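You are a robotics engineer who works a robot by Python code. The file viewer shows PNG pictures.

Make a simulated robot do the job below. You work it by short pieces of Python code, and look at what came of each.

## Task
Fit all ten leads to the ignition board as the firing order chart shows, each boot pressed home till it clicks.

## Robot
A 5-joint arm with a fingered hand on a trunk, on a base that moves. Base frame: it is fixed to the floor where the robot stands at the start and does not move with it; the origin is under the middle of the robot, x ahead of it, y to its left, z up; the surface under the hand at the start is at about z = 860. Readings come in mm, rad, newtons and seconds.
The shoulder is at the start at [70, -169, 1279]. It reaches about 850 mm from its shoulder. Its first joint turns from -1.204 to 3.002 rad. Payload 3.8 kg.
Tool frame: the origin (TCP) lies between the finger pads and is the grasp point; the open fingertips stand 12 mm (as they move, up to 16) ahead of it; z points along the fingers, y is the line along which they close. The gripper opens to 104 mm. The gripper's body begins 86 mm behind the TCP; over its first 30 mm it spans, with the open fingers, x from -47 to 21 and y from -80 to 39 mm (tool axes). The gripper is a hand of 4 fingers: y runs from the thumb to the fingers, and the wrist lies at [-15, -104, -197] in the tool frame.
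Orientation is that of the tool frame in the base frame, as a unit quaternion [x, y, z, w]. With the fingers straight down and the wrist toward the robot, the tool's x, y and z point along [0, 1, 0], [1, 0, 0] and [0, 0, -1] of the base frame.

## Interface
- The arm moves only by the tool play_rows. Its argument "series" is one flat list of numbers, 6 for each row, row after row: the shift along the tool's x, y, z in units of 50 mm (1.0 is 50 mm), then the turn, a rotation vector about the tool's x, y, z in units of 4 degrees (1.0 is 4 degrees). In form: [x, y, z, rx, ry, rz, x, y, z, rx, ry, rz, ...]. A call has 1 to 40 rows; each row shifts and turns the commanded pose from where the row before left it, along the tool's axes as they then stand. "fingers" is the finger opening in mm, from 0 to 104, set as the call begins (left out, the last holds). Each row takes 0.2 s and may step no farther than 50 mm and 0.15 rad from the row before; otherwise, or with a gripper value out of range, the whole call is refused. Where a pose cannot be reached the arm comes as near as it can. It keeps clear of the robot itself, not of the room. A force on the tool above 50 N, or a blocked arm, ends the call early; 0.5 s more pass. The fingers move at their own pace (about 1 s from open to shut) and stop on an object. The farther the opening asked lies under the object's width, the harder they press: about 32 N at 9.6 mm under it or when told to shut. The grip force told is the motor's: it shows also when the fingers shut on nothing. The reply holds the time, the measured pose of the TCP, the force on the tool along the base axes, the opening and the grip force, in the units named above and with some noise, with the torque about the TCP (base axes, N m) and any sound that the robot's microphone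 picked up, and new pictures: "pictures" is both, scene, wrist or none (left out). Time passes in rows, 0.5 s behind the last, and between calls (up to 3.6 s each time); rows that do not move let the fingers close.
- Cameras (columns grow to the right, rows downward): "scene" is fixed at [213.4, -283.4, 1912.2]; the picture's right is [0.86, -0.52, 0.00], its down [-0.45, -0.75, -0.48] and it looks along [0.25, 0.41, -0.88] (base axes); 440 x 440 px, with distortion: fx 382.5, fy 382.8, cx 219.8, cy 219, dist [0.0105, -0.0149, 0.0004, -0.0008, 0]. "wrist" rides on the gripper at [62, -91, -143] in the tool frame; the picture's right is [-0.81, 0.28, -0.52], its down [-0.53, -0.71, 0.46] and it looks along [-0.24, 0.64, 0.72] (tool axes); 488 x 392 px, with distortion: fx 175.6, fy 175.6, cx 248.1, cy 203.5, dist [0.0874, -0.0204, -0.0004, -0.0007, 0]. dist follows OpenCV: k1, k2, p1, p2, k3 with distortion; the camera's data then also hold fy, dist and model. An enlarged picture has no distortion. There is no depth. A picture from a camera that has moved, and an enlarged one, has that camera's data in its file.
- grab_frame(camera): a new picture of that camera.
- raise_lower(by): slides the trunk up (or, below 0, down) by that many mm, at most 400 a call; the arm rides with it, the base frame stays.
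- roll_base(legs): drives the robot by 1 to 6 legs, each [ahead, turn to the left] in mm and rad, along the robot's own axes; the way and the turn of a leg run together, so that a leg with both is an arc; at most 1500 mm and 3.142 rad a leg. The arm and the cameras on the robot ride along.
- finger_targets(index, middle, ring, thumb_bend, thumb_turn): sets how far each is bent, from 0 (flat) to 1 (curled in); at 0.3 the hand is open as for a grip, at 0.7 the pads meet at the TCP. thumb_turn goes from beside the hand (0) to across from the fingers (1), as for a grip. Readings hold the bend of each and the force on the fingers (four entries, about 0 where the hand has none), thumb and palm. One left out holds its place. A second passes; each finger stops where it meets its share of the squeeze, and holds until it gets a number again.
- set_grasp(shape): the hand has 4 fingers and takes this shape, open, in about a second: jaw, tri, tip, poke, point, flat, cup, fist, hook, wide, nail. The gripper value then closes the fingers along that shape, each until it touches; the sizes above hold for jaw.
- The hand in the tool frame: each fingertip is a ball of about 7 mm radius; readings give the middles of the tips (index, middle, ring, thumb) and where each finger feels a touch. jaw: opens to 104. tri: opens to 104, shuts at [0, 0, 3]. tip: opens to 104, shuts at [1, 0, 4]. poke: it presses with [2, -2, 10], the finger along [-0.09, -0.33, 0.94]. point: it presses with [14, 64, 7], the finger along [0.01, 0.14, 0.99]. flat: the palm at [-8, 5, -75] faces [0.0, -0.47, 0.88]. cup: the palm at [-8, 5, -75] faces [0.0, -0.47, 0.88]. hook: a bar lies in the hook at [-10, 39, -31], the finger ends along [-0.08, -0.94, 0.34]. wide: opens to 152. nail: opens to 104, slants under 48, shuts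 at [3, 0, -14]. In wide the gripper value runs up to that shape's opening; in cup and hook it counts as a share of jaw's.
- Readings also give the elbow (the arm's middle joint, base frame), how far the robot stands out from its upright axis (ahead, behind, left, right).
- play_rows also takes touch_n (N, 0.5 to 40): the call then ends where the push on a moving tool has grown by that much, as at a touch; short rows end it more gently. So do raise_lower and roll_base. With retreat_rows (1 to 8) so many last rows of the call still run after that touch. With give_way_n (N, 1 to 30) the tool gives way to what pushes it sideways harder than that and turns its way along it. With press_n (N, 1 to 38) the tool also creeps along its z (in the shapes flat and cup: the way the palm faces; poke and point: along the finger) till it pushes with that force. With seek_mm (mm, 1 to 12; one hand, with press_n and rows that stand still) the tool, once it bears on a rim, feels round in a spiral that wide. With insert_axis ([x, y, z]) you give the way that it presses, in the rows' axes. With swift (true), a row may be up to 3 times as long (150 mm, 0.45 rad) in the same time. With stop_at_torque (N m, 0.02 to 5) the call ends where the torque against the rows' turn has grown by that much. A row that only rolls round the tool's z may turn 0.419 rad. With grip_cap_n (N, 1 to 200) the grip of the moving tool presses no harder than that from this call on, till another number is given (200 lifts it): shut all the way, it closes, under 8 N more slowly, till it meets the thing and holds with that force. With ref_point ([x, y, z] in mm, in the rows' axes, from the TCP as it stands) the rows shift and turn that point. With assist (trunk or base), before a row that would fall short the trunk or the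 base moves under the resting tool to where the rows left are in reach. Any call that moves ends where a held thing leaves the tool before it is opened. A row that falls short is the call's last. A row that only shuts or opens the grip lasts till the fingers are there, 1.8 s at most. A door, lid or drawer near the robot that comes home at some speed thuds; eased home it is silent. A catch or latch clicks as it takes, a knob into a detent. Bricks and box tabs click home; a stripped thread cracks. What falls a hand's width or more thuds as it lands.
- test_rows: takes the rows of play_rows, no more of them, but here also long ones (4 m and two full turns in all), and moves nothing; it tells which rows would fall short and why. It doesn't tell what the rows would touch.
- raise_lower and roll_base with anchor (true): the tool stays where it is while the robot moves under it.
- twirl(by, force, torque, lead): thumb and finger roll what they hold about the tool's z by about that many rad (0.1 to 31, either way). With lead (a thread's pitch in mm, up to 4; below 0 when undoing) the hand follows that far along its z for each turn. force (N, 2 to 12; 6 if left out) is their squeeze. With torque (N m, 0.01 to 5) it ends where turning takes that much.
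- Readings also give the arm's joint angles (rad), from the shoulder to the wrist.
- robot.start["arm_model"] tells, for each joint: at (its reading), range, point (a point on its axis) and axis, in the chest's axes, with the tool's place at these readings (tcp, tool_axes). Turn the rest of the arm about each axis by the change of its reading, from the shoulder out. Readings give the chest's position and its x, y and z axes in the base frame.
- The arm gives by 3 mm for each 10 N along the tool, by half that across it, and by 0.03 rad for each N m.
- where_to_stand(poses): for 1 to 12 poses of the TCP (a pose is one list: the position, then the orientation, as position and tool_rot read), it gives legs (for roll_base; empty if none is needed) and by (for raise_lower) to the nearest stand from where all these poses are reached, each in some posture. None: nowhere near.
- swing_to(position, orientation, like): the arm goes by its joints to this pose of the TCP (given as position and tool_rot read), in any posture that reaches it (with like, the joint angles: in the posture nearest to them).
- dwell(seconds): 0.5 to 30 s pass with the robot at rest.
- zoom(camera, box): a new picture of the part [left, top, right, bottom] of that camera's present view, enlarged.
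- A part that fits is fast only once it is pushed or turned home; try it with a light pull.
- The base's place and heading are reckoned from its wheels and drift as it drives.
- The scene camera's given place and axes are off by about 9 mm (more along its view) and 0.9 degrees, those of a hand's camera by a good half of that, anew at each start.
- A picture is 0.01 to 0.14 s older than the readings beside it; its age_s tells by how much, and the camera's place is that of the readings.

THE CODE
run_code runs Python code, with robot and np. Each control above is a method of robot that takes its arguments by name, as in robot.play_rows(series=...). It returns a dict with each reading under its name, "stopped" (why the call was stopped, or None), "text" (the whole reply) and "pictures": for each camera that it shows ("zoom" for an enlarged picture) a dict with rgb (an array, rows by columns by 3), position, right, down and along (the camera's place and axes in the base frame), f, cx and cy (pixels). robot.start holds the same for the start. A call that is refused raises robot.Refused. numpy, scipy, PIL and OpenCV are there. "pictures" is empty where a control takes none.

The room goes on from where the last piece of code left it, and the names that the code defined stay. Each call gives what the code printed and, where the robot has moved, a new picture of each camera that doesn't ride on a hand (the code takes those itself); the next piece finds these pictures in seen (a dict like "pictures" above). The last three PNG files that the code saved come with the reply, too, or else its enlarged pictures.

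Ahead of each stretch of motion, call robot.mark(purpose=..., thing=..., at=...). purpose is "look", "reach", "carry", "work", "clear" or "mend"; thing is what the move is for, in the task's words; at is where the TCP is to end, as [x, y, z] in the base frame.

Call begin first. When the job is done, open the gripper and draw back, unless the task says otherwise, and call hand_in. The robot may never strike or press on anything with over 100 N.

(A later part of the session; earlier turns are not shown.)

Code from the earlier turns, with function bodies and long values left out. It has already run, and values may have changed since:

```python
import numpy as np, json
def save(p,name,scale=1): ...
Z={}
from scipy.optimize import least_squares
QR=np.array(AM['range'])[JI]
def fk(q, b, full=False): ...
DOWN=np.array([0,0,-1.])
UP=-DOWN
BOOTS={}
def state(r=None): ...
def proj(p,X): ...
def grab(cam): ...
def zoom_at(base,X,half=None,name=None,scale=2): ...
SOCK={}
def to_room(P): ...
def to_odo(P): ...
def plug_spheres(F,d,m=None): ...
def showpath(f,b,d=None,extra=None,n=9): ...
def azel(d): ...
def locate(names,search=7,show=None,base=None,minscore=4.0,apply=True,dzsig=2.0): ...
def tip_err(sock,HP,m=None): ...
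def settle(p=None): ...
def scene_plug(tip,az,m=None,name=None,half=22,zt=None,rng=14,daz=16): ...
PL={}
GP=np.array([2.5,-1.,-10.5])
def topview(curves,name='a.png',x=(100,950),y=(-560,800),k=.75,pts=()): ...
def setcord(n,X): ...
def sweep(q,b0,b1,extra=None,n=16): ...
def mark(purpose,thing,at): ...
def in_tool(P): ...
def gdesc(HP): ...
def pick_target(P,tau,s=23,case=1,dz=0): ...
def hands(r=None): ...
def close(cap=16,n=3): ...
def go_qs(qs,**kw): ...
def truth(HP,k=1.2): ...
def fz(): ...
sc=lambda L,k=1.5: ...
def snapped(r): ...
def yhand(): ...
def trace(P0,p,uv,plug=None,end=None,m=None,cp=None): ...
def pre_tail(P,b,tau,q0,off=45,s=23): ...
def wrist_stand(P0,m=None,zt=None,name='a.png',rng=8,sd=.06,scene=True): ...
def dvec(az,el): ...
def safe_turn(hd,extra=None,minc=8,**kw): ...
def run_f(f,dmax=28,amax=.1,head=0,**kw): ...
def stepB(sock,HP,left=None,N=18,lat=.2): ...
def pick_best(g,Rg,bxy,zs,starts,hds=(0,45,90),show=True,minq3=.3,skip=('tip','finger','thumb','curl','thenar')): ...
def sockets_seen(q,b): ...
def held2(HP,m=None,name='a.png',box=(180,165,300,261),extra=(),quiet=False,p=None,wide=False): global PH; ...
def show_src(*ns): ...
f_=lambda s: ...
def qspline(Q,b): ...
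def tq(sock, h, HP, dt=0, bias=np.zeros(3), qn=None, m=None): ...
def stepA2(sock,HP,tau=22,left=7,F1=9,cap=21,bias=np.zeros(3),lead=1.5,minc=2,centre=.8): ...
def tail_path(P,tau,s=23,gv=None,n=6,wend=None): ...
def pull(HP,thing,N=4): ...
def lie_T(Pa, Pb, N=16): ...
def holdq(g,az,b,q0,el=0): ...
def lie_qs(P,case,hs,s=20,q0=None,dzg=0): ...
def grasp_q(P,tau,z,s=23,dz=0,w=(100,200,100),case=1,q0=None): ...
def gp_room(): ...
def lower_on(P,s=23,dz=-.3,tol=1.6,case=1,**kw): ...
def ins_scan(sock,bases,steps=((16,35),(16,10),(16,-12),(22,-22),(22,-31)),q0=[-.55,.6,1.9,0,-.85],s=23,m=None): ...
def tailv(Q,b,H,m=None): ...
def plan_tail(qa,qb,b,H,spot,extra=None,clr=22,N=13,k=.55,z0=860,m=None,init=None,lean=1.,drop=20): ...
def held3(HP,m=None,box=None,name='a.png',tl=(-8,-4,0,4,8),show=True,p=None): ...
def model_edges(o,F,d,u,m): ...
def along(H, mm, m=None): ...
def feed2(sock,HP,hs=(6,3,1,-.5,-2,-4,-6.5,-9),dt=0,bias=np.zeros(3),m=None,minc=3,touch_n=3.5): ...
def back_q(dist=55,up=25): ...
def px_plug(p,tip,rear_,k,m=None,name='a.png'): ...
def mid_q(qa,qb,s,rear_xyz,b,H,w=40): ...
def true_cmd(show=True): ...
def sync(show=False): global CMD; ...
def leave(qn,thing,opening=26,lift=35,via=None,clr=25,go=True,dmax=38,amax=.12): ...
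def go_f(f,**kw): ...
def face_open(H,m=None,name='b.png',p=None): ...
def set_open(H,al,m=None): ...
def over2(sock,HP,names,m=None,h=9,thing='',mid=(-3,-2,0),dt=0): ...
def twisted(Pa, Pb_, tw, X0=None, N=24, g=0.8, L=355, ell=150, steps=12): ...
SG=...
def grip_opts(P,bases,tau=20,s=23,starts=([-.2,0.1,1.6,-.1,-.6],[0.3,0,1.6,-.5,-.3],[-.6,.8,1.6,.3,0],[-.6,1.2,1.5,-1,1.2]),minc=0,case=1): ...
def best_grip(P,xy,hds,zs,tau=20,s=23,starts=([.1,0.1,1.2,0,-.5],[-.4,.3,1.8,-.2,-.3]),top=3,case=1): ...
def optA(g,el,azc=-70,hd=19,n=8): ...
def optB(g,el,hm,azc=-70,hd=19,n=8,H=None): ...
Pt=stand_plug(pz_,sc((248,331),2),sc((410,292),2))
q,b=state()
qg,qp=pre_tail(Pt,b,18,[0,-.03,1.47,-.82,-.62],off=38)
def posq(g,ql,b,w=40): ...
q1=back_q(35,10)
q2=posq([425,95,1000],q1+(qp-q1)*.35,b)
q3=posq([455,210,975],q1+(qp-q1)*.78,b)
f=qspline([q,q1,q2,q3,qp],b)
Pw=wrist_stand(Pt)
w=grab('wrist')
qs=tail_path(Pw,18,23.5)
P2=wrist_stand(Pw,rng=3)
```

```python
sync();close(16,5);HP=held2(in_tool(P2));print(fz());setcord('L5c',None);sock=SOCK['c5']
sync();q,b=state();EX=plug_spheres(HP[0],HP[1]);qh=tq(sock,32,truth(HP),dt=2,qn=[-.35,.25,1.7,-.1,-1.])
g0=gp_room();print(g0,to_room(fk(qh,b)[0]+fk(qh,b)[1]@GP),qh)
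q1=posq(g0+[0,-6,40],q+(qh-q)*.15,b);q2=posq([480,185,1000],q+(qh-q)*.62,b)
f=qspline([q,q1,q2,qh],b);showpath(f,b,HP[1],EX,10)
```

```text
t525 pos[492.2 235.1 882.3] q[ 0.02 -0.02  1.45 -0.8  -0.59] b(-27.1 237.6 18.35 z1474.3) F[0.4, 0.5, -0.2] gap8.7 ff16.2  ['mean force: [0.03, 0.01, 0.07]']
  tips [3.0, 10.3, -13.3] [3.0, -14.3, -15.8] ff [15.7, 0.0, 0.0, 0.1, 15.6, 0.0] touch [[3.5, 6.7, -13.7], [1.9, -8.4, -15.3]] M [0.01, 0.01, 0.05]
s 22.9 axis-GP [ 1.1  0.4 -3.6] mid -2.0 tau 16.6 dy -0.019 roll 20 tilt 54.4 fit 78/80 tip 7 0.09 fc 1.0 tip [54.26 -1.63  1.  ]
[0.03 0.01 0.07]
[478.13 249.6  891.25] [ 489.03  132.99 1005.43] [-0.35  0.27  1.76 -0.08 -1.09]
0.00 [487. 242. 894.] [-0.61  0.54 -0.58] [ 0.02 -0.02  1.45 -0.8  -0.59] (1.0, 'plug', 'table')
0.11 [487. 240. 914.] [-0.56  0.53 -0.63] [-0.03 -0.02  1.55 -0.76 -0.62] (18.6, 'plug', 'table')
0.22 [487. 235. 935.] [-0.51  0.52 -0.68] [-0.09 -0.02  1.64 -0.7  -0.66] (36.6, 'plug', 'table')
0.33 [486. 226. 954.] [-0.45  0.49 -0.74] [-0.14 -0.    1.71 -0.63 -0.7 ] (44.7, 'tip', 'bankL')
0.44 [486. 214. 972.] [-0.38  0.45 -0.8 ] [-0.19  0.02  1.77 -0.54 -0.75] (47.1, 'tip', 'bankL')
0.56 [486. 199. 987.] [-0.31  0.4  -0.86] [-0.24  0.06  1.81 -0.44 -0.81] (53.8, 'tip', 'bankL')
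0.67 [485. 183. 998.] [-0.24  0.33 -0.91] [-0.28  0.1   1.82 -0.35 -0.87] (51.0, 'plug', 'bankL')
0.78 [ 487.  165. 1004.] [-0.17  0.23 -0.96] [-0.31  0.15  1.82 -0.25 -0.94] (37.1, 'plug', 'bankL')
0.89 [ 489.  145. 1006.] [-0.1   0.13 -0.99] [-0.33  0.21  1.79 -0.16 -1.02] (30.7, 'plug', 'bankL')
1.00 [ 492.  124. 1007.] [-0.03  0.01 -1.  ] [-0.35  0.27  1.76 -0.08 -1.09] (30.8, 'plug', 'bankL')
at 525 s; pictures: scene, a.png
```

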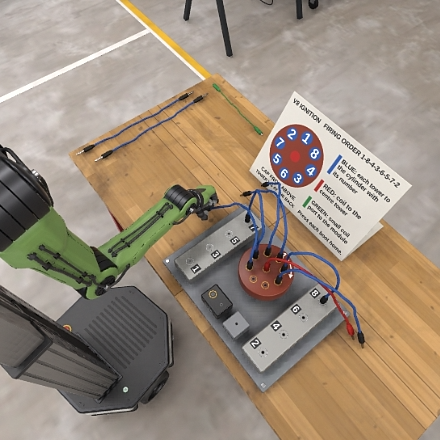

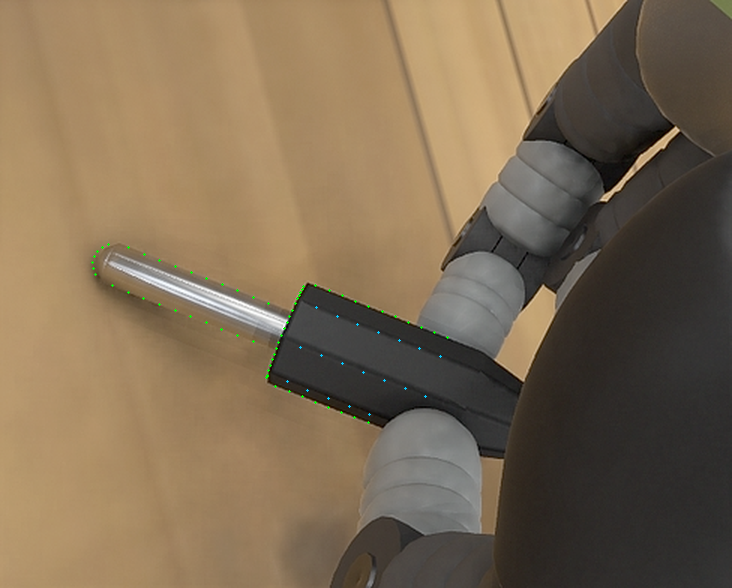

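```python
mark('carry','blue lead to cylinder 5',fk(qh,b)[0]);run_f(f,dmax=24,amax=.08);hands();sync()
w=grab('wrist');save(w,'c.png',2)
H2=held2(HP,wide=True);H3=held3(H2,tl=(-4,0,4));face_open(H3);print(sockets_seen(*state()))
locate(['c5','c3']);print(tip_err(sock,truth(H3)))
```

```text
t528 pos[ 504.4  119.9 1004.7] q[-0.35  0.27  1.76 -0.09 -1.09] b(-27.0 237.8 18.35 z1474.3) F[-0.3, 0.4, -0.2] gap8.7 ff15.9  
   rows 15 err [ 0.1 -0.3 -0.1] [ 0.1  0.3 -0.2]
  tips [3.0, 10.3, -13.3] [3.0, -14.3, -15.8] ff [15.5, 0.1, 0.1, 0.0, 15.2, 0.0] touch [[2.8, 7.1, -14.5], [2.6, -9.2, -14.9]] M [0.02, -0.01, -0.01]
s 22.8 axis-GP [ 1.1  0.5 -3.2] mid -2.0 tau 18.3 dy -0.019 roll 19 tilt 0.7 fit 84/85 tip 7 0.08 fc 1.0 tip [53.72 -1.5   2.84]
-4 s 22.9 axis-GP [ 0.9  0.8 -2.8] mid -2.0 tau 18.2 dy -0.021 tip [53.66 -1.28  3.22] kinds [(19, 20), (20, 26), (0, 10), (7, 7), (19, 19)] rms 0.102 sc 50.2
0 s 22.9 axis-GP [ 0.9  0.8 -2.8] mid -2.0 tau 18.2 dy -0.021 tip [53.66 -1.28  3.22] kinds [(19, 20), (20, 26), (0, 10), (7, 7), (19, 19)] rms 0.102 sc 50.2
4 s 22.9 axis-GP [ 0.9  0.8 -2.8] mid -2.0 tau 18.2 dy -0.021 tip [53.66 -1.28  3.22] kinds [(19, 20), (20, 26), (0, 10), (7, 7), (19, 19)] rms 0.102 sc 50.2
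held s 22.9 axis-GP [ 0.9  0.8 -2.8] mid -2.0 tau 18.2 dy -0.021 tip [53.66 -1.28  3.22] n 3
face opens -5.2 (model -4.2) shift -0.07 rms 0.072 n 45
['c3', 'c5']
locate: shift [-1.04 -0.76 -0.87] turn 0.08 {'c5': 0.01, 'c3': 0.01}
[ 0.3  -0.42 31.  ]
at 528 s; pictures: scene, c.png, a.png, b.png
```

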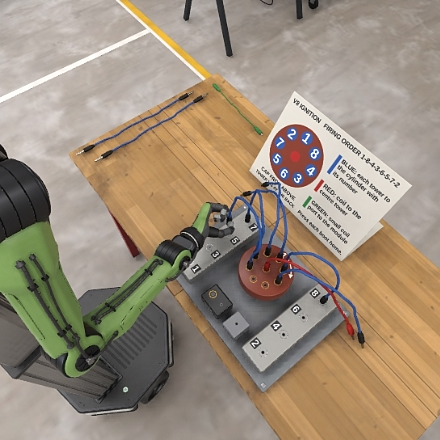

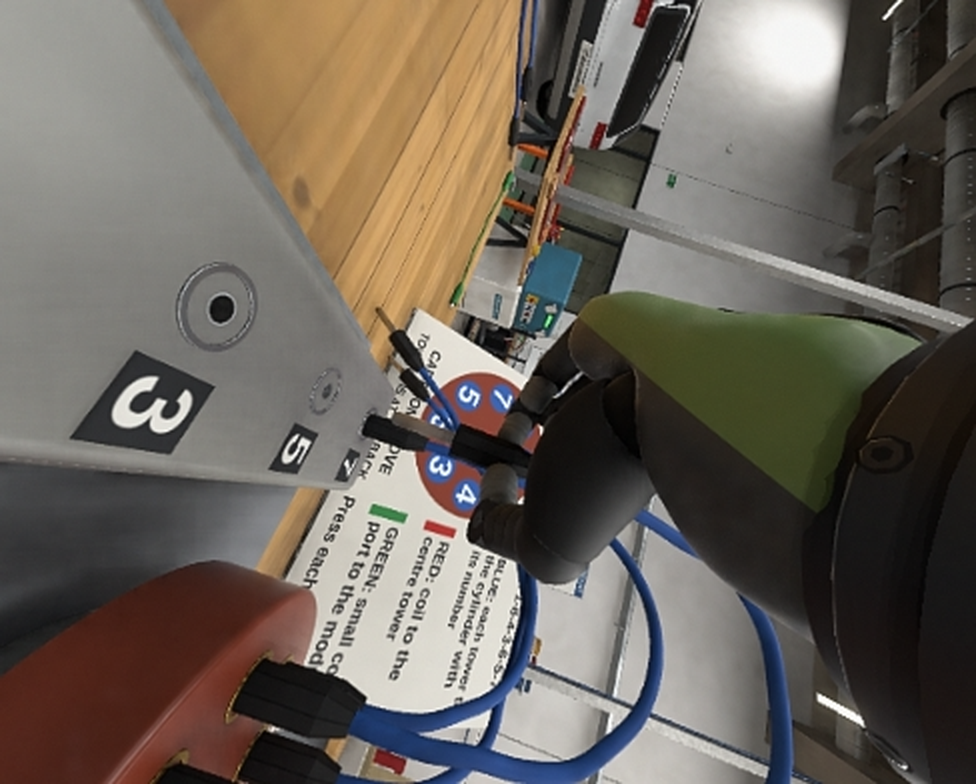

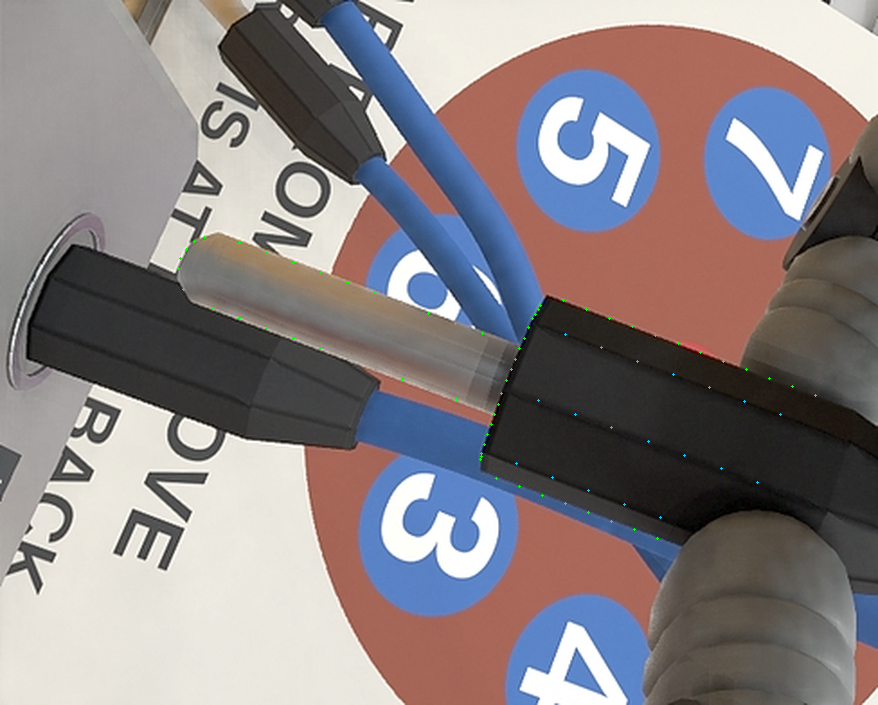

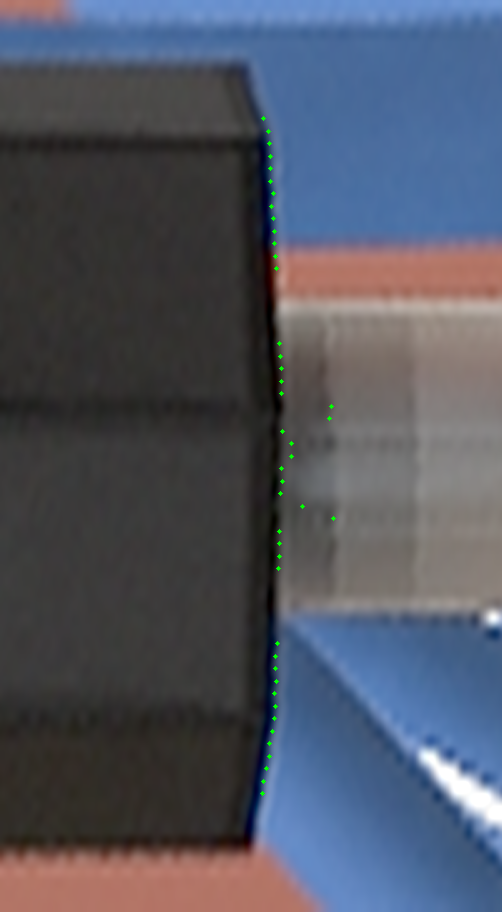

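```python
HP=set_open(H3,-4.8);H4=over2(sock,HP,['c5','c3'],thing='blue lead to cylinder 5',dt=2)
```

```text
s 23.0 axis-GP [ 0.9  0.8 -2.7] mid -2.0 tau 18.6 dy -0.016 tip [53.65 -1.01  3.66]
[[(45, 'cam', 'bankL'), (56, 'tip', 'cordL7')], [(31, 'cam', 'bankL'), (52, 'tip', 'bootc7')]]
t529 pos[505.4 119.3 982. ] q[-0.33  0.24  1.69 -0.06 -1.1 ] b(-26.9 237.6 18.35 z1474.3) F[-0.3, 0.2, 0.1] gap8.7 ff15.4  
   rows 4 err [ 0.2 -0.  -0.3] [ 0.1  0.3 -0. ]
  tips [3.0, 10.3, -13.3] [3.5, -13.8, -15.8] ff [15.1, 0.0, 0.0, 0.0, 14.9, 0.0] touch [[3.8, 6.8, -13.8], [2.9, -8.7, -15.3]] M [0.0, 0.0, 0.02]
held s 22.8 axis-GP [ 1.5 -0.5 -4.4] mid -1.8 tau 18.9 dy 0.010 tip [53.98 -0.97  2.24] n 3
face opens -2.4 (model -5.9) shift 0.48 rms 0.102 n 43
locate: shift [1.96 0.44 1.08] turn -0.04 {'c5': 0.08, 'c3': 0.04}
tip-socket [-0.28  1.13  9.21] with the former fit [1.08 0.64 9.03]
at 529 s; pictures: scene, a.png, b.png
```

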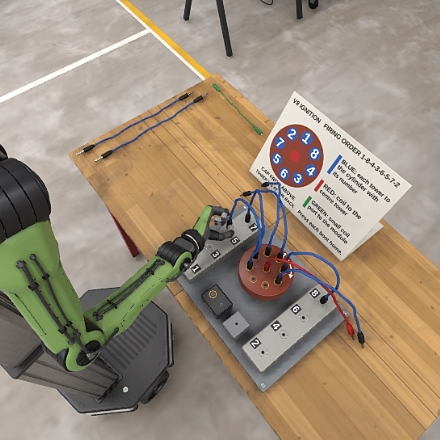

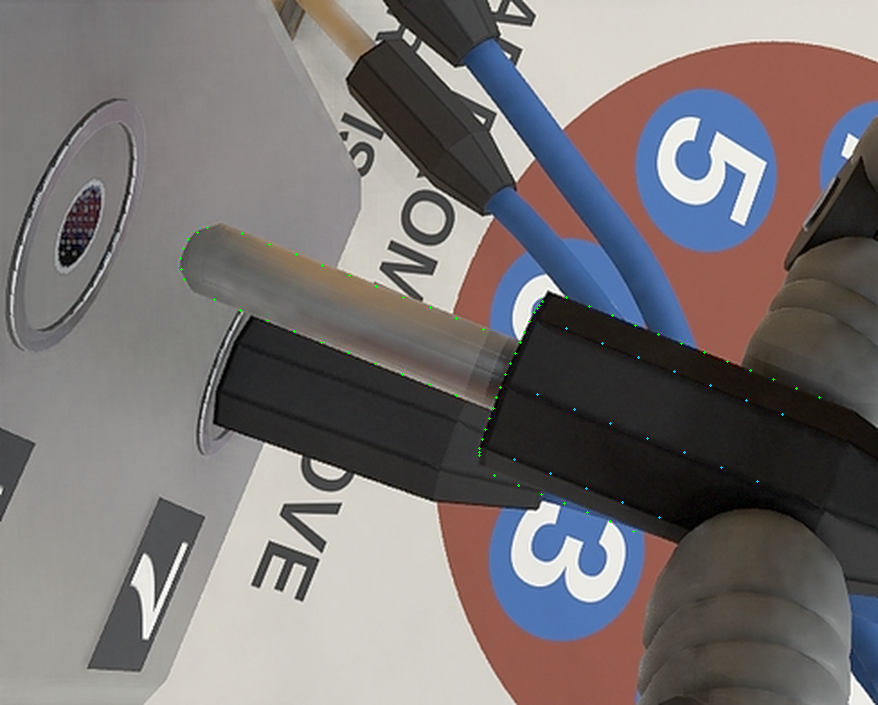

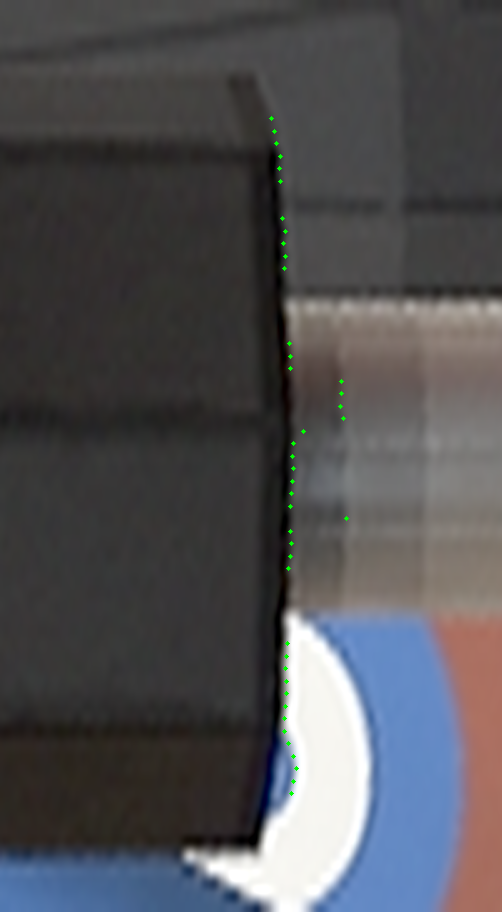

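```python
HP=truth(H4,1.2);print(gdesc(HP),tip_err(sock,truth(HP)));sync();mark('work','press the blue boot into cylinder 5',to_odo(sock)+[12,0,20]);r=feed2(sock,HP,dt=2)
```

```text
s 22.9 axis-GP [ 1.2  0.1 -3.4] mid -1.8 tau 18.9 dy 0.010 [0.88 1.42 9.13]
clear (17, 'cam', 'bankL')
t531 pos[505.  119.2 964.6] q[-0.31  0.23  1.62 -0.03 -1.13] b(-27.0 237.7 18.35 z1474.3) F[0.8, 0.9, -0.5] gap8.7 ff15.8  
   rows 8 err [-0.3  0.4  0.3] [-0.2 -0.  -0.1]
  tips [3.0, 10.3, -13.3] [3.5, -13.8, -15.8] ff [14.9, 0.0, 0.1, 0.0, 14.6, 0.0] touch [[4.1, 6.9, -14.3], [2.6, -9.3, -14.7]] M [-0.01, -0.02, 0.01]
tip-socket [ 1.78 -0.52 -7.68]
at 531 s; pictures: scene, a.png
```

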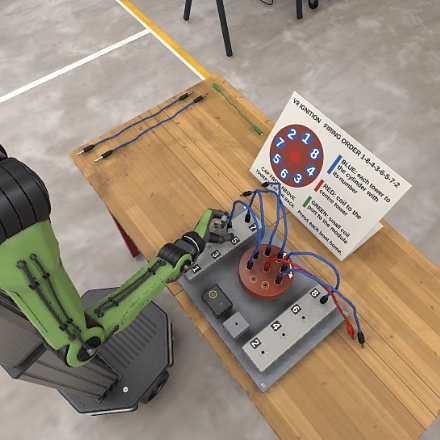

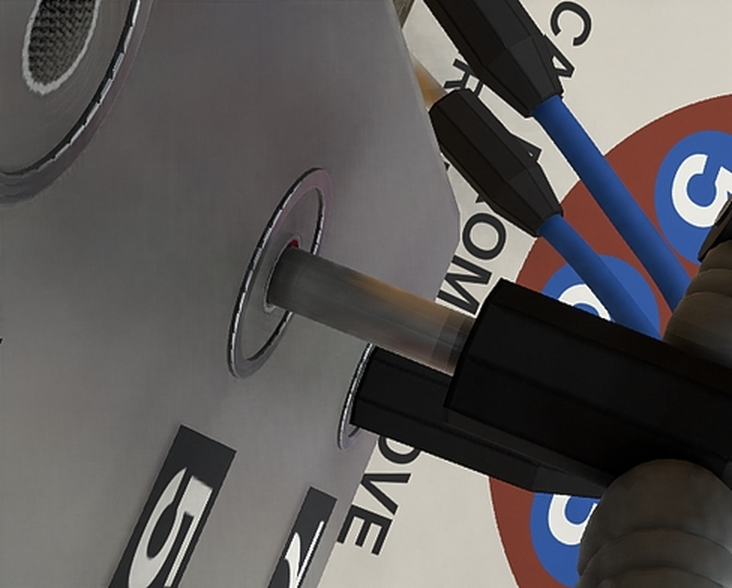

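```python
sync();r=stepA2(sock,HP,tau=27,bias=-1.5*yhand(),left=8)
zoom_at(grab('wrist'),sock+[0,0,10],41,'a.png',1.5);
```

```text
gh [ 3.25 -1.3  45.28] clear [(17, 'cam', 'bankL'), (18, 'cam', 'bankL'), (19, 'cam', 'bankL'), (19, 'cam', 'bankL'), (16, 'cam', 'bankL'), (13, 'cam', 'bankL')]
t533 pos[503.2 118.1 952.3] q[-0.29  0.22  1.62 -0.12 -1.05] b(-27.4 238.7 18.36 z1476.0) F[4.3, 3.0, 12.5] gap9.3 ff21.2  ['mean force: [3.19, 3.05, 12.19]']
   rows 8 err [2.3 2.5 7.8] [-0.6 -0.6  0.4]
  tips [4.6, 10.5, -13.9] [3.0, -13.2, -15.6] ff [21.8, 0.0, 0.0, 0.0, 16.7, 0.0] touch [[4.4, 7.8, -13.8], [1.8, -7.7, -15.3]] M [0.11, 0.09, -0.06]
  grip pt [ 0.25 -1.67 33.12] s 23.0
  moment at pin [-0.09  0.06] shift [0.7 1. ]
at 533 s; pictures: scene, a.png
```

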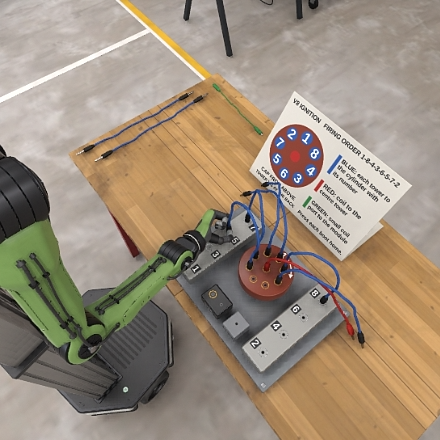

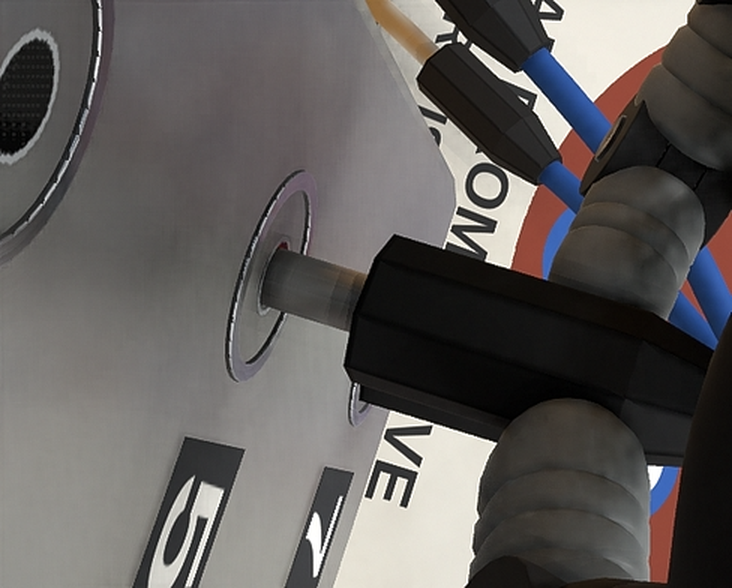

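```python
sync();r=stepB(sock,HP,left=9.5,N=18);print(snapped(r))
zoom_at(grab('wrist'),sock+[0,0,10],41,'a.png',1.5);
```

```text
moment at pin [-0.09  0.06] shift [0.7 1. ]
clear (10, 'cam', 'bankL')
t535 pos[503.5 118.5 939.4] q[-0.28  0.21  1.57 -0.08 -1.06] b(-27.7 238.6 18.35 z1475.9) F[3.7, 2.5, 12.8] gap9.4 ff21.3  ['mean force: [4.02, 2.65, 12.51]', 'heard: snap']
   rows 9 err [2.7 2.8 7.3] [-0.4 -0.6  0.6]
  tips [4.6, 10.5, -13.9] [2.9, -13.2, -16.3] ff [21.7, 0.1, 0.1, 0.1, 16.8, 0.1] touch [[4.4, 6.8, -13.9], [1.6, -8.3, -16.6]] M [0.09, 0.11, -0.05]
  grip pt [ 1.35 -1.77 20.6 ] s 23.0
  moment at pin [-0.05  0.05] shift [0.6 0.6]
True
at 535 s; pictures: scene, a.png
```

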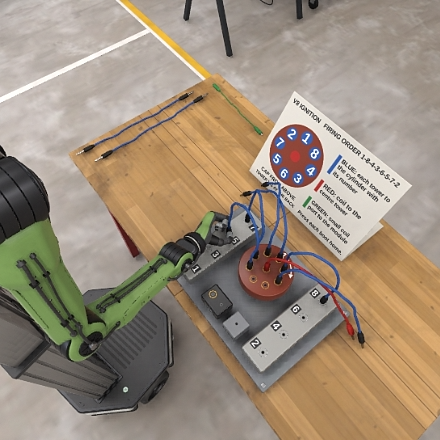

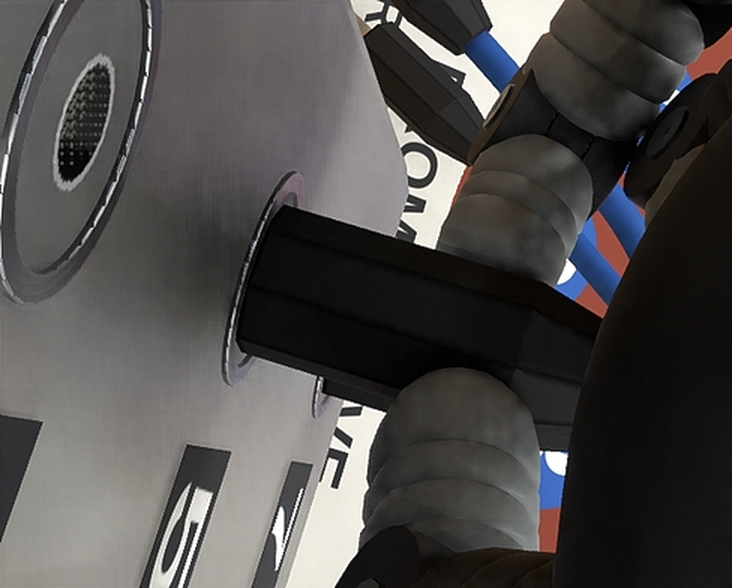

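```python
sync();r=pull(HP,'the boot in cylinder 5');zoom_at(grab('wrist'),sock+[0,0,10],41,'a.png',1.5)
p=grab('scene');zoom_at(p,np.array([500,90,1010.]),45,'b.png',2);
```

```text
t536 pos[506.1 119.5 941. ] q[-0.28  0.21  1.58 -0.1  -1.06] b(-28.2 237.5 18.34 z1475.9) F[1.4, 0.3, 5.1] gap9.4 ff20.7  ['mean force: [1.12, 0.9, 4.16]']
   rows 6 err [2.7 0.6 1.8] [-0.2 -0.3  0.2]
t538 pos[505.2 120.1 944.2] q[-0.28  0.21  1.59 -0.12 -1.07] b(-26.4 237.1 18.34 z1475.1) F[-0.7, -1.0, -6.5] gap9.1 ff21.5  ['mean force: [0.11, -1.44, -6.13]']
   rows 6 err [ 0.5 -1.2 -1.1] [-0.1 -0.1 -0.1]
moved [1.07 1.77 2.34]
at 538 s; pictures: scene, a.png, b.png
```

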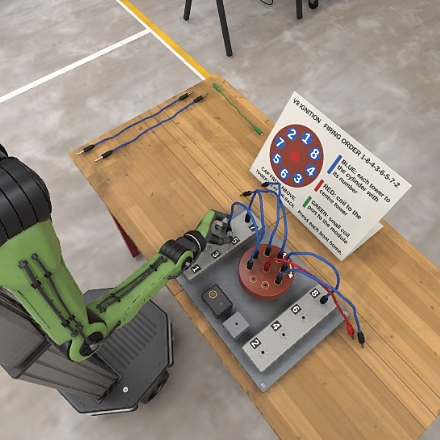

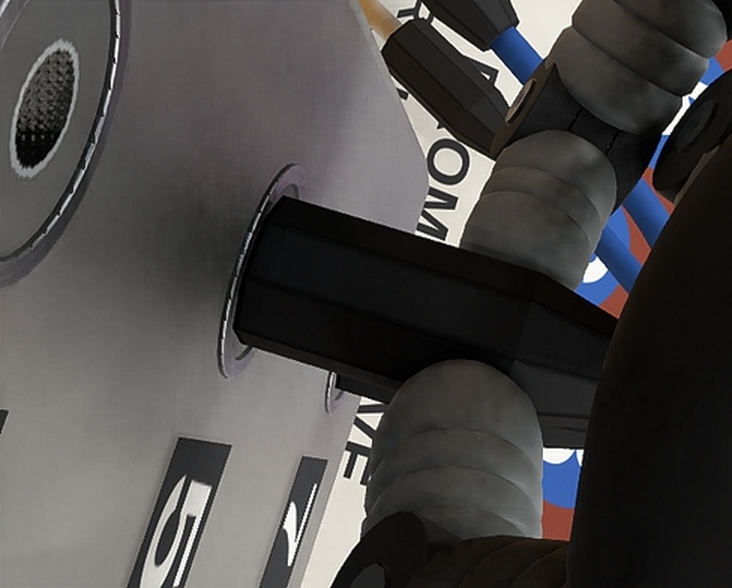

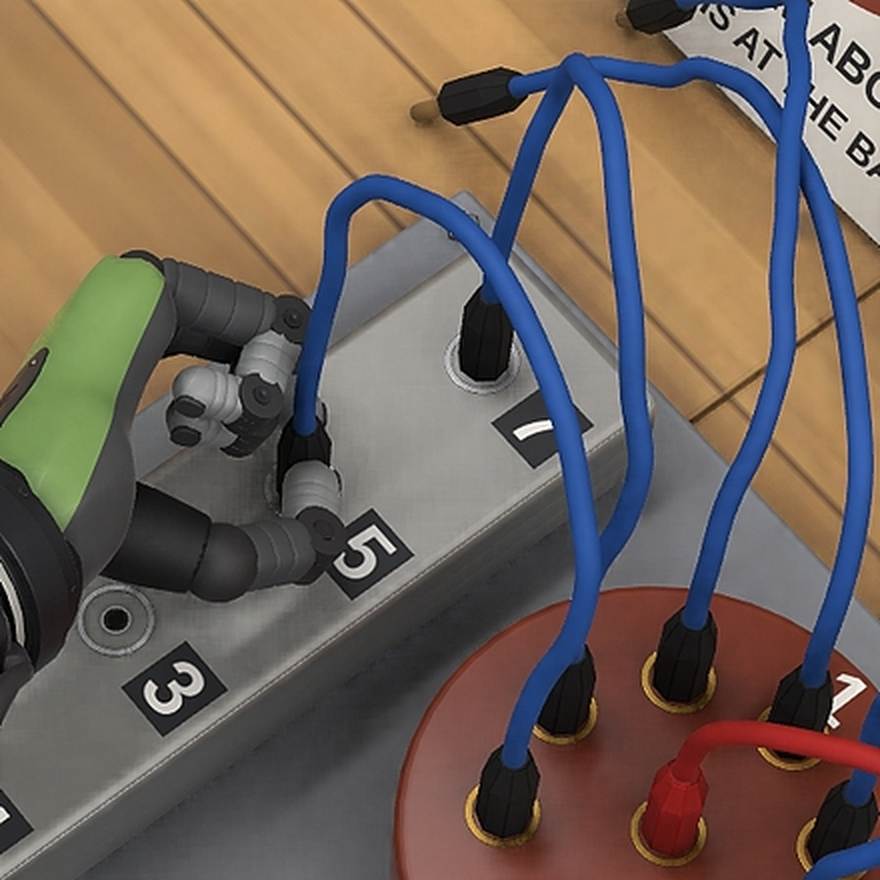

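```python
BOOTS['c5']=SOCK['c5'];pz_=Z['b.png']
uv=sc([(515,762),(525,705),(570,645),(590,570),(578,480),(560,400),(520,305),(470,228),(420,197),(372,185),(338,215),(328,280),(312,350),(305,428)],2)
X,T=trace(SOCK['t5']+[0,0,40],pz_,uv,end=(SOCK['c5']+[0,0,40],DOWN));print(X[::2].round());setcord('L5c',X[:17])
bxy=state()[1][:2].copy()
print('t3');o=ins_scan(SOCK['t3'],[(*bxy,h,z) for h in(10,14,18,22) for z in(1400,1440,1474)],steps=((15,35),(15,10),(15,-9),(22,-22),(22,-31)))
print('c3');o=ins_scan(SOCK['c3'],[(*bxy,h,z) for h in(18,23,28,33) for z in(1400,1440,1474)],steps=((18,35),(18,10),(20,-9),(26,-22),(26,-31)))
for xy,az,el in(((400,223),106,-55),((400,223),125,-45),((420,228),100,-50),((420,228),135,-37),((370,212),115,-50)):
    d_=dvec(az,el);Ph=(np.array([*xy,863.])-d_*27,d_,np.cross(d_,UP)/np.linalg.norm(np.cross(d_,UP)));print(xy,az,el)
    o=best_grip(Ph,bxy,(12,15,18,22,26),(1380,1430,1474),tau=17,top=2,starts=([-.45,-.1,1.7,0,-.83],[.1,0.1,1.2,0,-.5]))
```

```text
top 1115 rms 2.7
[[ 473.    9.  987.]
 [ 479.    8. 1031.]
 [ 490.   16. 1073.]
 [ 499.   43. 1106.]
 [ 501.   85. 1115.]
 [ 496.  122. 1092.]
 [ 490.  136. 1050.]
 [ 487.  137. 1006.]
 [ 485.  134.  962.]
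 [ 485.  134.  922.]]
t3
xy [-26. 237.] hd 10 z 1400 [-0.45  0.76  1.75  0.02 -0.63] zaz [1, -7, -12, -20, -21] [13, 8, 2, -3, -3] ('finger', 'boott5') sv54
xy [-26. 237.] hd 10 z 1440 [-0.39  0.62  1.63  0.04 -0.74] zaz [-11, -16, -19, -25, -26] [8, 3, -2, -4, -3] ('finger', 'boott5') sv62
xy [-26. 237.] hd 10 z 1474 [-0.34  0.53  1.5   0.1  -0.81] zaz [-17, -20, -22, -27, -28] [5, 1, -3, -3, -3] ('finger', 'boott5') sv64
xy [-26. 237.] hd 14 z 1400 [-0.55  0.93  1.63  0.32 -0.54] zaz [14, 7, 1, -5, -7] [20, 16, 8, 5, 5] ('finger', 'boott5') sv60
xy [-26. 237.] hd 14 z 1440 [-0.47  0.75  1.56  0.23 -0.64] zaz [2, -4, -8, -14, -16] [15, 10, 4, 0, -1] ('finger', 'boott5') sv61
xy [-26. 237.] hd 14 z 1474 [-0.41  0.63  1.46  0.24 -0.73] zaz [-6, -11, -14, -19, -21] [10, 7, 0, -3, -3] ('finger', 'boott5') sv62
xy [-26. 237.] hd 18 z 1400 [-0.62  1.03  1.48  0.6  -0.51] zaz [24, 17, 12, 8, 5] [25, 20, 15, 12, 10] ('finger', 'boott5') sv75
xy [-26. 237.] hd 18 z 1440 [-0.55  0.86  1.46  0.46 -0.59] zaz [13, 6, 2, -3, -5] [20, 15, 8, 6, 5] ('finger', 'boott5') sv66
xy [-26. 237.] hd 18 z 1474 [-0.48  0.73  1.38  0.41 -0.67] zaz [4, -2, -5, -11, -12] [16, 11, 5, 2, 1] ('finger', 'boott5') sv63
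xy [-26. 237.] hd 22 z 1400 [-0.67  1.08  1.34  0.83 -0.52] zaz [31, 25, 20, 17, 15] [22, 21, 17, 17, 14] ('tip', 'cap') sv87
xy [-26. 237.] hd 22 z 1440 [-0.6   0.92  1.33  0.68 -0.57] zaz [21, 15, 10, 6, 4] [24, 20, 13, 11, 9] ('finger', 'boott5') sv73
xy [-26. 237.] hd 22 z 1474 [-0.53  0.8   1.28  0.6  -0.63] zaz [12, 7, 2, -2, -4] [20, 15, 9, 6, 6] ('finger', 'boott5') sv66
c3
xy [-26. 237.] hd 18 z 1400 [-0.56  0.3   2.01 -0.23 -1.02] zaz [-9, -12, -14, -18, -18] [62, 54, 36, 23, 14] ('tip', 'bankL') sv70
xy [-26. 237.] hd 18 z 1440 [-0.52  0.23  1.85 -0.11 -1.07] zaz [-13, -15, -16, -19, -20] [60, 54, 36, 23, 14] ('tip', 'bankL') sv73
xy [-26. 237.] hd 18 z 1474 [-0.48  0.2   1.71 -0.01 -1.1 ] zaz [-15, -16, -18, -20, -20] [60, 54, 36, 23, 14] ('tip', 'bankL') sv73
xy [-26. 237.] hd 23 z 1400 [-0.66  0.52  1.98 -0.08 -0.85] zaz [17, 7, 0, -6, -7] [55, 41, 36, 23, 14] ('tip', 'bankL') sv63
xy [-26. 237.] hd 23 z 1440 [-0.6   0.39  1.84 -0.01 -0.94] zaz [2, -3, -6, -10, -11] [66, 55, 36, 23, 14] ('tip', 'bankL') sv69
xy [-26. 237.] hd 23 z 1474 [-0.55  0.32  1.7   0.07 -0.99] zaz [-4, -7, -9, -13, -13] [64, 55, 36, 23, 14] ('tip', 'bankL') sv70
xy [-26. 237.] hd 28 z 1400 [-0.76  0.76  1.89  0.19 -0.72] zaz [37, 26, 19, 12, 9] [53, 28, 17, 23, 14] ('tip', 'bankL') sv62
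xy [-26. 237.] hd 28 z 1440 [-0.68  0.56  1.79  0.15 -0.83] zaz [20, 12, 7, 1, 0] [54, 35, 31, 23, 15] ('tip', 'bankL') sv68
xy [-26. 237.] hd 28 z 1474 [-0.62  0.45  1.67  0.19 -0.9 ] zaz [9, 4, 1, -3, -4] [60, 44, 36, 23, 14] ('tip', 'bankL') sv69
xy [-26. 237.] hd 33 z 1400 [-0.85  0.94  1.76  0.48 -0.68] zaz [51, 41, 34, 29, 25] [43, 28, 14, 16, 7] ('cam', 'coil') sv77
xy [-26. 237.] hd 33 z 1440 [-0.77  0.71  1.71  0.36 -0.76] zaz [35, 26, 20, 15, 12] [53, 28, 16, 23, 14] ('tip', 'bankL') sv71
xy [-26. 237.] hd 33 z 1474 [-0.69  0.57  1.61  0.34 -0.83] zaz [23, 16, 11, 7, 5] [53, 32, 25, 23, 14] ('tip', 'bankL') sv68
(400, 223) 106 -55
     hd 12 z 1430 [-0.4  -0.12  1.71 -0.08 -0.87] z [-23. -43.] sv75 (9, 'tip', 'bankL')
     hd 12 z 1474 [-0.34 -0.1   1.5   0.07 -0.86] z [-22. -43.] sv72 (8, 'tip', 'bankL')
(400, 223) 125 -45
     hd 12 z 1380 [-0.29 -0.09  1.99 -0.79 -0.75] z [-32. -60.] sv82 (6, 'tip', 'bankL')
     hd 12 z 1430 [-0.28 -0.08  1.81 -0.62 -0.74] z [-33. -60.] sv84 (6, 'tip', 'bankL')
(420, 228) 100 -50
     hd 12 z 1380 [-0.39 -0.11  1.85 -0.18 -0.78] z [-19. -43.] sv75 (5, 'tip', 'plate')
     hd 12 z 1430 [-0.35 -0.09  1.63  0.   -0.76] z [-19. -43.] sv74 (4, 'tip', 'plate')
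(420, 228) 135 -37
     hd 26 z 1380 [-0.17  0.22  1.99 -1.24 -0.27] z [-70. -68.] sv65 (11, 'tip', 'bankL')
     hd 22 z 1380 [-0.14  0.13  1.96 -1.21 -0.4 ] z [-65. -69.] sv70 (10, 'tip', 'bankL')
(370, 212) 115 -50
     hd 12 z 1380 [-0.48 -0.12  2.03 -0.47 -0.81] z [-26. -52.] sv76 (0, 'tip', 'bankL')
     hd 12 z 1430 [-0.45 -0.09  1.83 -0.3  -0.78] z [-26. -52.] sv78 (0, 'tip', 'bankL')
at 538 s; pictures: none, as the robot has not moved
```

```python
show_src('twisted','sideview')
```

```text
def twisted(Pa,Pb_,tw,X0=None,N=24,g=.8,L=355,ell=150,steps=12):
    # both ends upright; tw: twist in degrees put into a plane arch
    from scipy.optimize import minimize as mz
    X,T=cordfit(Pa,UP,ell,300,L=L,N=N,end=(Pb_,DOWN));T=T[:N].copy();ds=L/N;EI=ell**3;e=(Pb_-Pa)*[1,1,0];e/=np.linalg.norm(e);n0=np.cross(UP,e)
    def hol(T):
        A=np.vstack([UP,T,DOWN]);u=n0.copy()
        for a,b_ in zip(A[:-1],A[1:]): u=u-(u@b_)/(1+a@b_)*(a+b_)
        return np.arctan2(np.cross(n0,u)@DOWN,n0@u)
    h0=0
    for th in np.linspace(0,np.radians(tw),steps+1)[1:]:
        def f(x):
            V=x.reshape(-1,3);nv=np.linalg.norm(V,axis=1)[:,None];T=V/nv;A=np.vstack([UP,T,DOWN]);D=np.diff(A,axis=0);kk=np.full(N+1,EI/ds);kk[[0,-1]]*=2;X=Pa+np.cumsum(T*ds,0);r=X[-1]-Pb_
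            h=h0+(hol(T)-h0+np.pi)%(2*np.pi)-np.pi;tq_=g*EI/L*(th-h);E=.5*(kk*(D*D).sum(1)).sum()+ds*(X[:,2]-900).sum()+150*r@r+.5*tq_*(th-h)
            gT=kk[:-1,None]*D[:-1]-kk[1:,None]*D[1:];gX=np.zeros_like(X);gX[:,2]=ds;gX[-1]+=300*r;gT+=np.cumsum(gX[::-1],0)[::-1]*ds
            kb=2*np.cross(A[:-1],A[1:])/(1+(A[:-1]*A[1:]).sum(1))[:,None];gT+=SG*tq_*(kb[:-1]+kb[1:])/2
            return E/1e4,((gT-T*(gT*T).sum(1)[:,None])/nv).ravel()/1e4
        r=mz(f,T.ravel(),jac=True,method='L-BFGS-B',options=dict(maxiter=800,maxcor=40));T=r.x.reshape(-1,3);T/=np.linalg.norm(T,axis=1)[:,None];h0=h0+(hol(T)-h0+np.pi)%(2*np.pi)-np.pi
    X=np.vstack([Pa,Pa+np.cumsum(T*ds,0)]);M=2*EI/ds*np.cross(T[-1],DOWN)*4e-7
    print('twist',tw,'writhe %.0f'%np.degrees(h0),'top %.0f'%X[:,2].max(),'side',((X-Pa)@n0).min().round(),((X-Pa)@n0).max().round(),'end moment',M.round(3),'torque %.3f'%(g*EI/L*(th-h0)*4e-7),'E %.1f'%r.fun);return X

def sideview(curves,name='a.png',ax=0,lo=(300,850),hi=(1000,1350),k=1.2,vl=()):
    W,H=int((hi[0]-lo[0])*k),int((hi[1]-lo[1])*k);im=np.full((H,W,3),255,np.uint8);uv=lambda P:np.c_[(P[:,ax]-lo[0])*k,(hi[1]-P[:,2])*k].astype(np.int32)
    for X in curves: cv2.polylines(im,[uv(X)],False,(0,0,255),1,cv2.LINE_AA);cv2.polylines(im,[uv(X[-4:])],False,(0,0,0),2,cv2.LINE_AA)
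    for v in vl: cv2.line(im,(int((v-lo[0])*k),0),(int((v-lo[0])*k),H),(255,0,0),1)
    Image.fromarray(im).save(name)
at 538 s; pictures: none, as the robot has not moved
```

```python
cv_=[]
for tw,c in((310,(255,0,0)),(-310,(0,0,255)),(0,(0,0,0))):
    X=twisted(SOCK['c3']+[0,0,40],SOCK['t3']+[0,0,40],tw);cv_.append((X,c));print(X[::3].round().tolist())
topview(cv_,x=(250,750),y=(-350,350),k=1.4)
```

```text
twist 310 writhe -0 top 1100 side -0.0 0.0 end moment [0.01 0.   0.  ] torque 0.016 E 21.6
[[415.0, 125.0, 962.0], [417.0, 122.0, 1006.0], [422.0, 108.0, 1048.0], [431.0, 82.0, 1082.0], [445.0, 44.0, 1099.0], [460.0, 3.0, 1095.0], [473.0, -31.0, 1069.0], [480.0, -50.0, 1030.0], [482.0, -56.0, 986.0]]
twist -310 writhe 0 top 1100 side -0.0 0.0 end moment [0.01 0.   0.  ] torque -0.016 E 21.6
[[415.0, 125.0, 962.0], [417.0, 122.0, 1006.0], [422.0, 108.0, 1048.0], [431.0, 82.0, 1082.0], [445.0, 44.0, 1099.0], [460.0, 3.0, 1095.0], [473.0, -31.0, 1069.0], [480.0, -50.0, 1030.0], [482.0, -56.0, 986.0]]
twist 0 writhe 0 top 1100 side -0.0 0.0 end moment [0.01 0.   0.  ] torque -0.000 E 10.5
[[415.0, 125.0, 962.0], [417.0, 122.0, 1006.0], [421.0, 108.0, 1048.0], [431.0, 82.0, 1082.0], [445.0, 44.0, 1099.0], [460.0, 3.0, 1095.0], [473.0, -31.0, 1069.0], [480.0, -50.0, 1030.0], [482.0, -56.0, 986.0]]
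at 538 s; pictures: a.png
```

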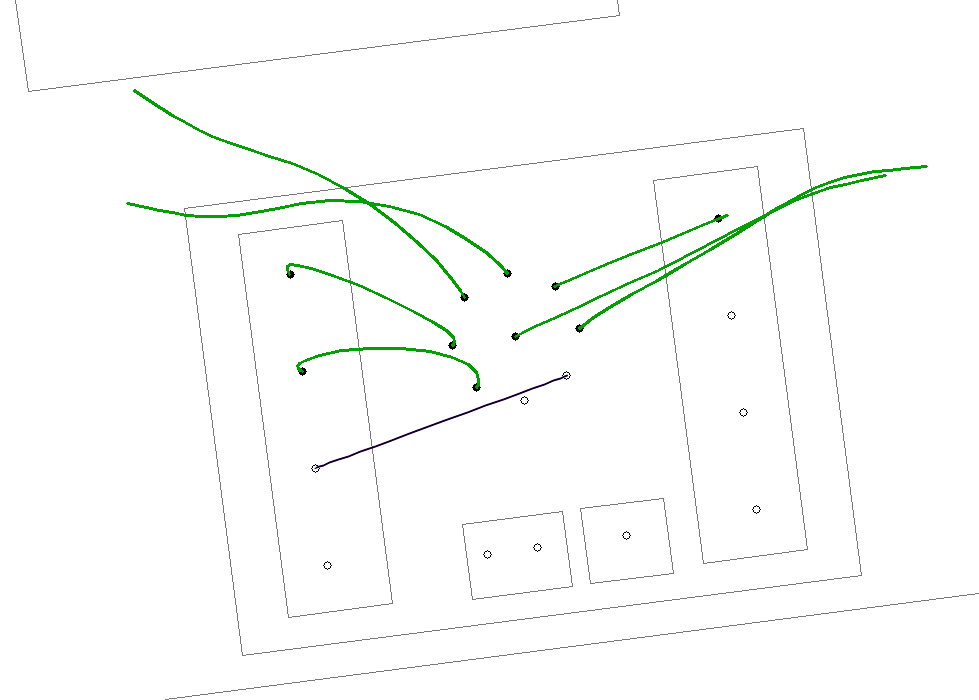

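```python
print(SG);SG=-SG;cv_=[]
for tw,c in((310,(255,0,0)),(-310,(0,0,255))):
    X=twisted(SOCK['c3']+[0,0,40],SOCK['t3']+[0,0,40],tw);cv_.append((X,c));print(X[::3].round().tolist())
topview(cv_,x=(250,750),y=(-350,350),k=1.4)
```

```text
-1
twist 310 writhe 5 top 1101 side -2.0 14.0 end moment [0.01 0.   0.  ] torque 0.016 E 21.5
[[415.0, 125.0, 962.0], [420.0, 122.0, 1006.0], [432.0, 109.0, 1047.0], [445.0, 84.0, 1081.0], [457.0, 46.0, 1099.0], [467.0, 4.0, 1095.0], [474.0, -31.0, 1069.0], [478.0, -51.0, 1030.0], [480.0, -56.0, 986.0]]
twist -310 writhe -5 top 1101 side -14.0 2.0 end moment [0.01 0.   0.  ] torque -0.016 E 21.5
[[415.0, 125.0, 962.0], [414.0, 119.0, 1006.0], [413.0, 103.0, 1047.0], [419.0, 75.0, 1081.0], [435.0, 38.0, 1099.0], [455.0, -1.0, 1095.0], [472.0, -32.0, 1069.0], [481.0, -50.0, 1030.0], [483.0, -55.0, 986.0]]
at 538 s; pictures: a.png
```

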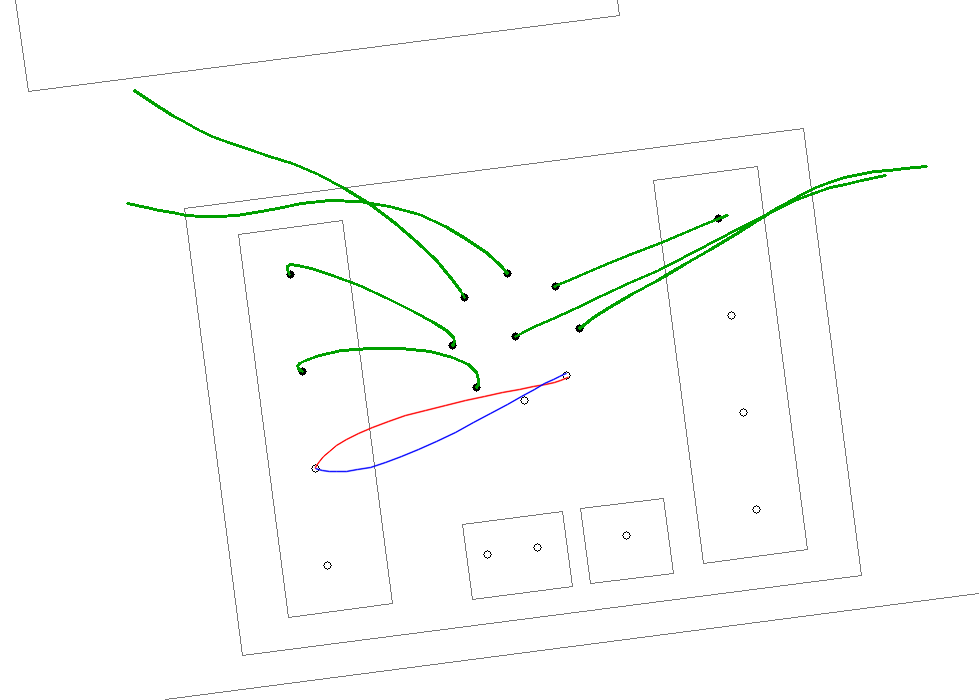

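```python
p=grab('scene');Ps,_=scene_plug(PL['L5'][0]+30*PL['L5'][1],azel(PL['L5'][1])[0]);print(PL['L5'][0])
g_,Rg=pick_target(PL['L5'],21);o=pick_best(g_,Rg,bxy,(1270,1290,1310,1330),([-.95,1.35,1.77,.1,1.57],),hds=(96,))
sync();q,b=state();qb_=back_q(60,45);f=qspline([q,back_q(28,8),qb_],b);showpath(f,b,None,None,6)
b2=b.copy();b2[2]=np.radians(97);print(sweep(qb_,b,b2,None,25),to_room(fk(qb_,b2)[0]))
```

```text
face [279.99 629.97 867.48] az -170.3 score 0.93 fit 90/98 0.10
[280.04 630.27 868.07]
   z 1270 hd 93 [-0.9   1.62  1.84  0.07  1.78] sv30 [(32, 'palm', 'table'), (224, 'elbow', 'cordL5c')]
   z 1290 hd 96 [-0.91  1.53  1.8   0.08  1.73] sv34 [(32, 'palm', 'table'), (226, 'elbow', 'cordL5c')]
   z 1310 hd 99 [-0.92  1.45  1.75  0.1   1.69] sv39 [(32, 'palm', 'table'), (229, 'elbow', 'cordL5c')]
   z 1330 hd 102 [-0.93  1.36  1.69  0.13  1.64] sv44 [(32, 'palm', 'table'), (234, 'elbow', 'cordL5c')]
0.00 [492. 126. 947.]  [-0.28  0.21  1.59 -0.12 -1.07] (-3.0, 'curl', 'bootc5')
0.20 [477. 132. 951.]  [-0.32  0.19  1.64 -0.13 -1.09] (7.9, 'tip', 'bootc5')
0.40 [464. 138. 957.]  [-0.36  0.17  1.7  -0.15 -1.1 ] (18.8, 'tip', 'bootc5')
0.60 [453. 142. 966.]  [-0.39  0.16  1.76 -0.18 -1.12] (28.9, 'tip', 'bootc5')
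0.80 [445. 146. 978.]  [-0.42  0.15  1.82 -0.21 -1.12] (40.0, 'tip', 'bootc5')
1.00 [437. 149. 992.]  [-0.45  0.15  1.89 -0.25 -1.13] (50.8, 'tip', 'cordL5c')
((50.8, 'tip', 'cordL5c'), np.float64(0.0)) [136.78 686.8  987.9 ]
at 538 s; pictures: scene, 1650_zoom.png
```

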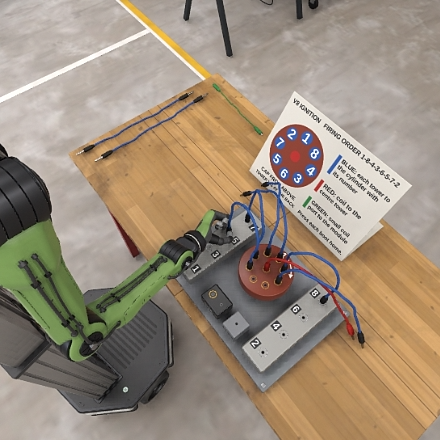

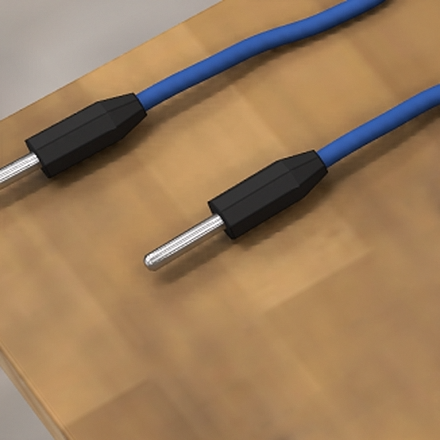

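```python
mark('clear','the boot in cylinder 5',fk(qb_,b)[0]);go_f(f,head=1,fingers=26,dmax=30)
mark('reach','blue lead for cylinder 3',g_);safe_turn(99.5);sync()
w=grab('wrist');save(w,'b.png',2);print(proj(w,PL['L5'][0]),proj(w,PL['L6'][0]))
```

```text
t541 pos[449.6 144.8 986.9] q[-0.45  0.15  1.89 -0.25 -1.13] b(-27.9 237.1 18.35 z1474.3) F[0.5, 0.3, 0.3] gap27.3 ff0.1  
   rows 5 err [-0.7 -0.1 -1.2] [0.1 0.  0.1]
turn (56, 'tip', 'bootc5') (52.5, 'tip', 'cordL5c')
t545 pos[140.3 693.4 987.8] q[-0.45  0.14  1.89 -0.25 -1.13] b(-27.4 237.2 99.11 z1474.3) F[-0.1, 0.7, 0.0] gap27.3 ff0.1  
[[-35.   432.03]] [[ 71.05 330.39]]
at 545 s; pictures: scene, b.png
```

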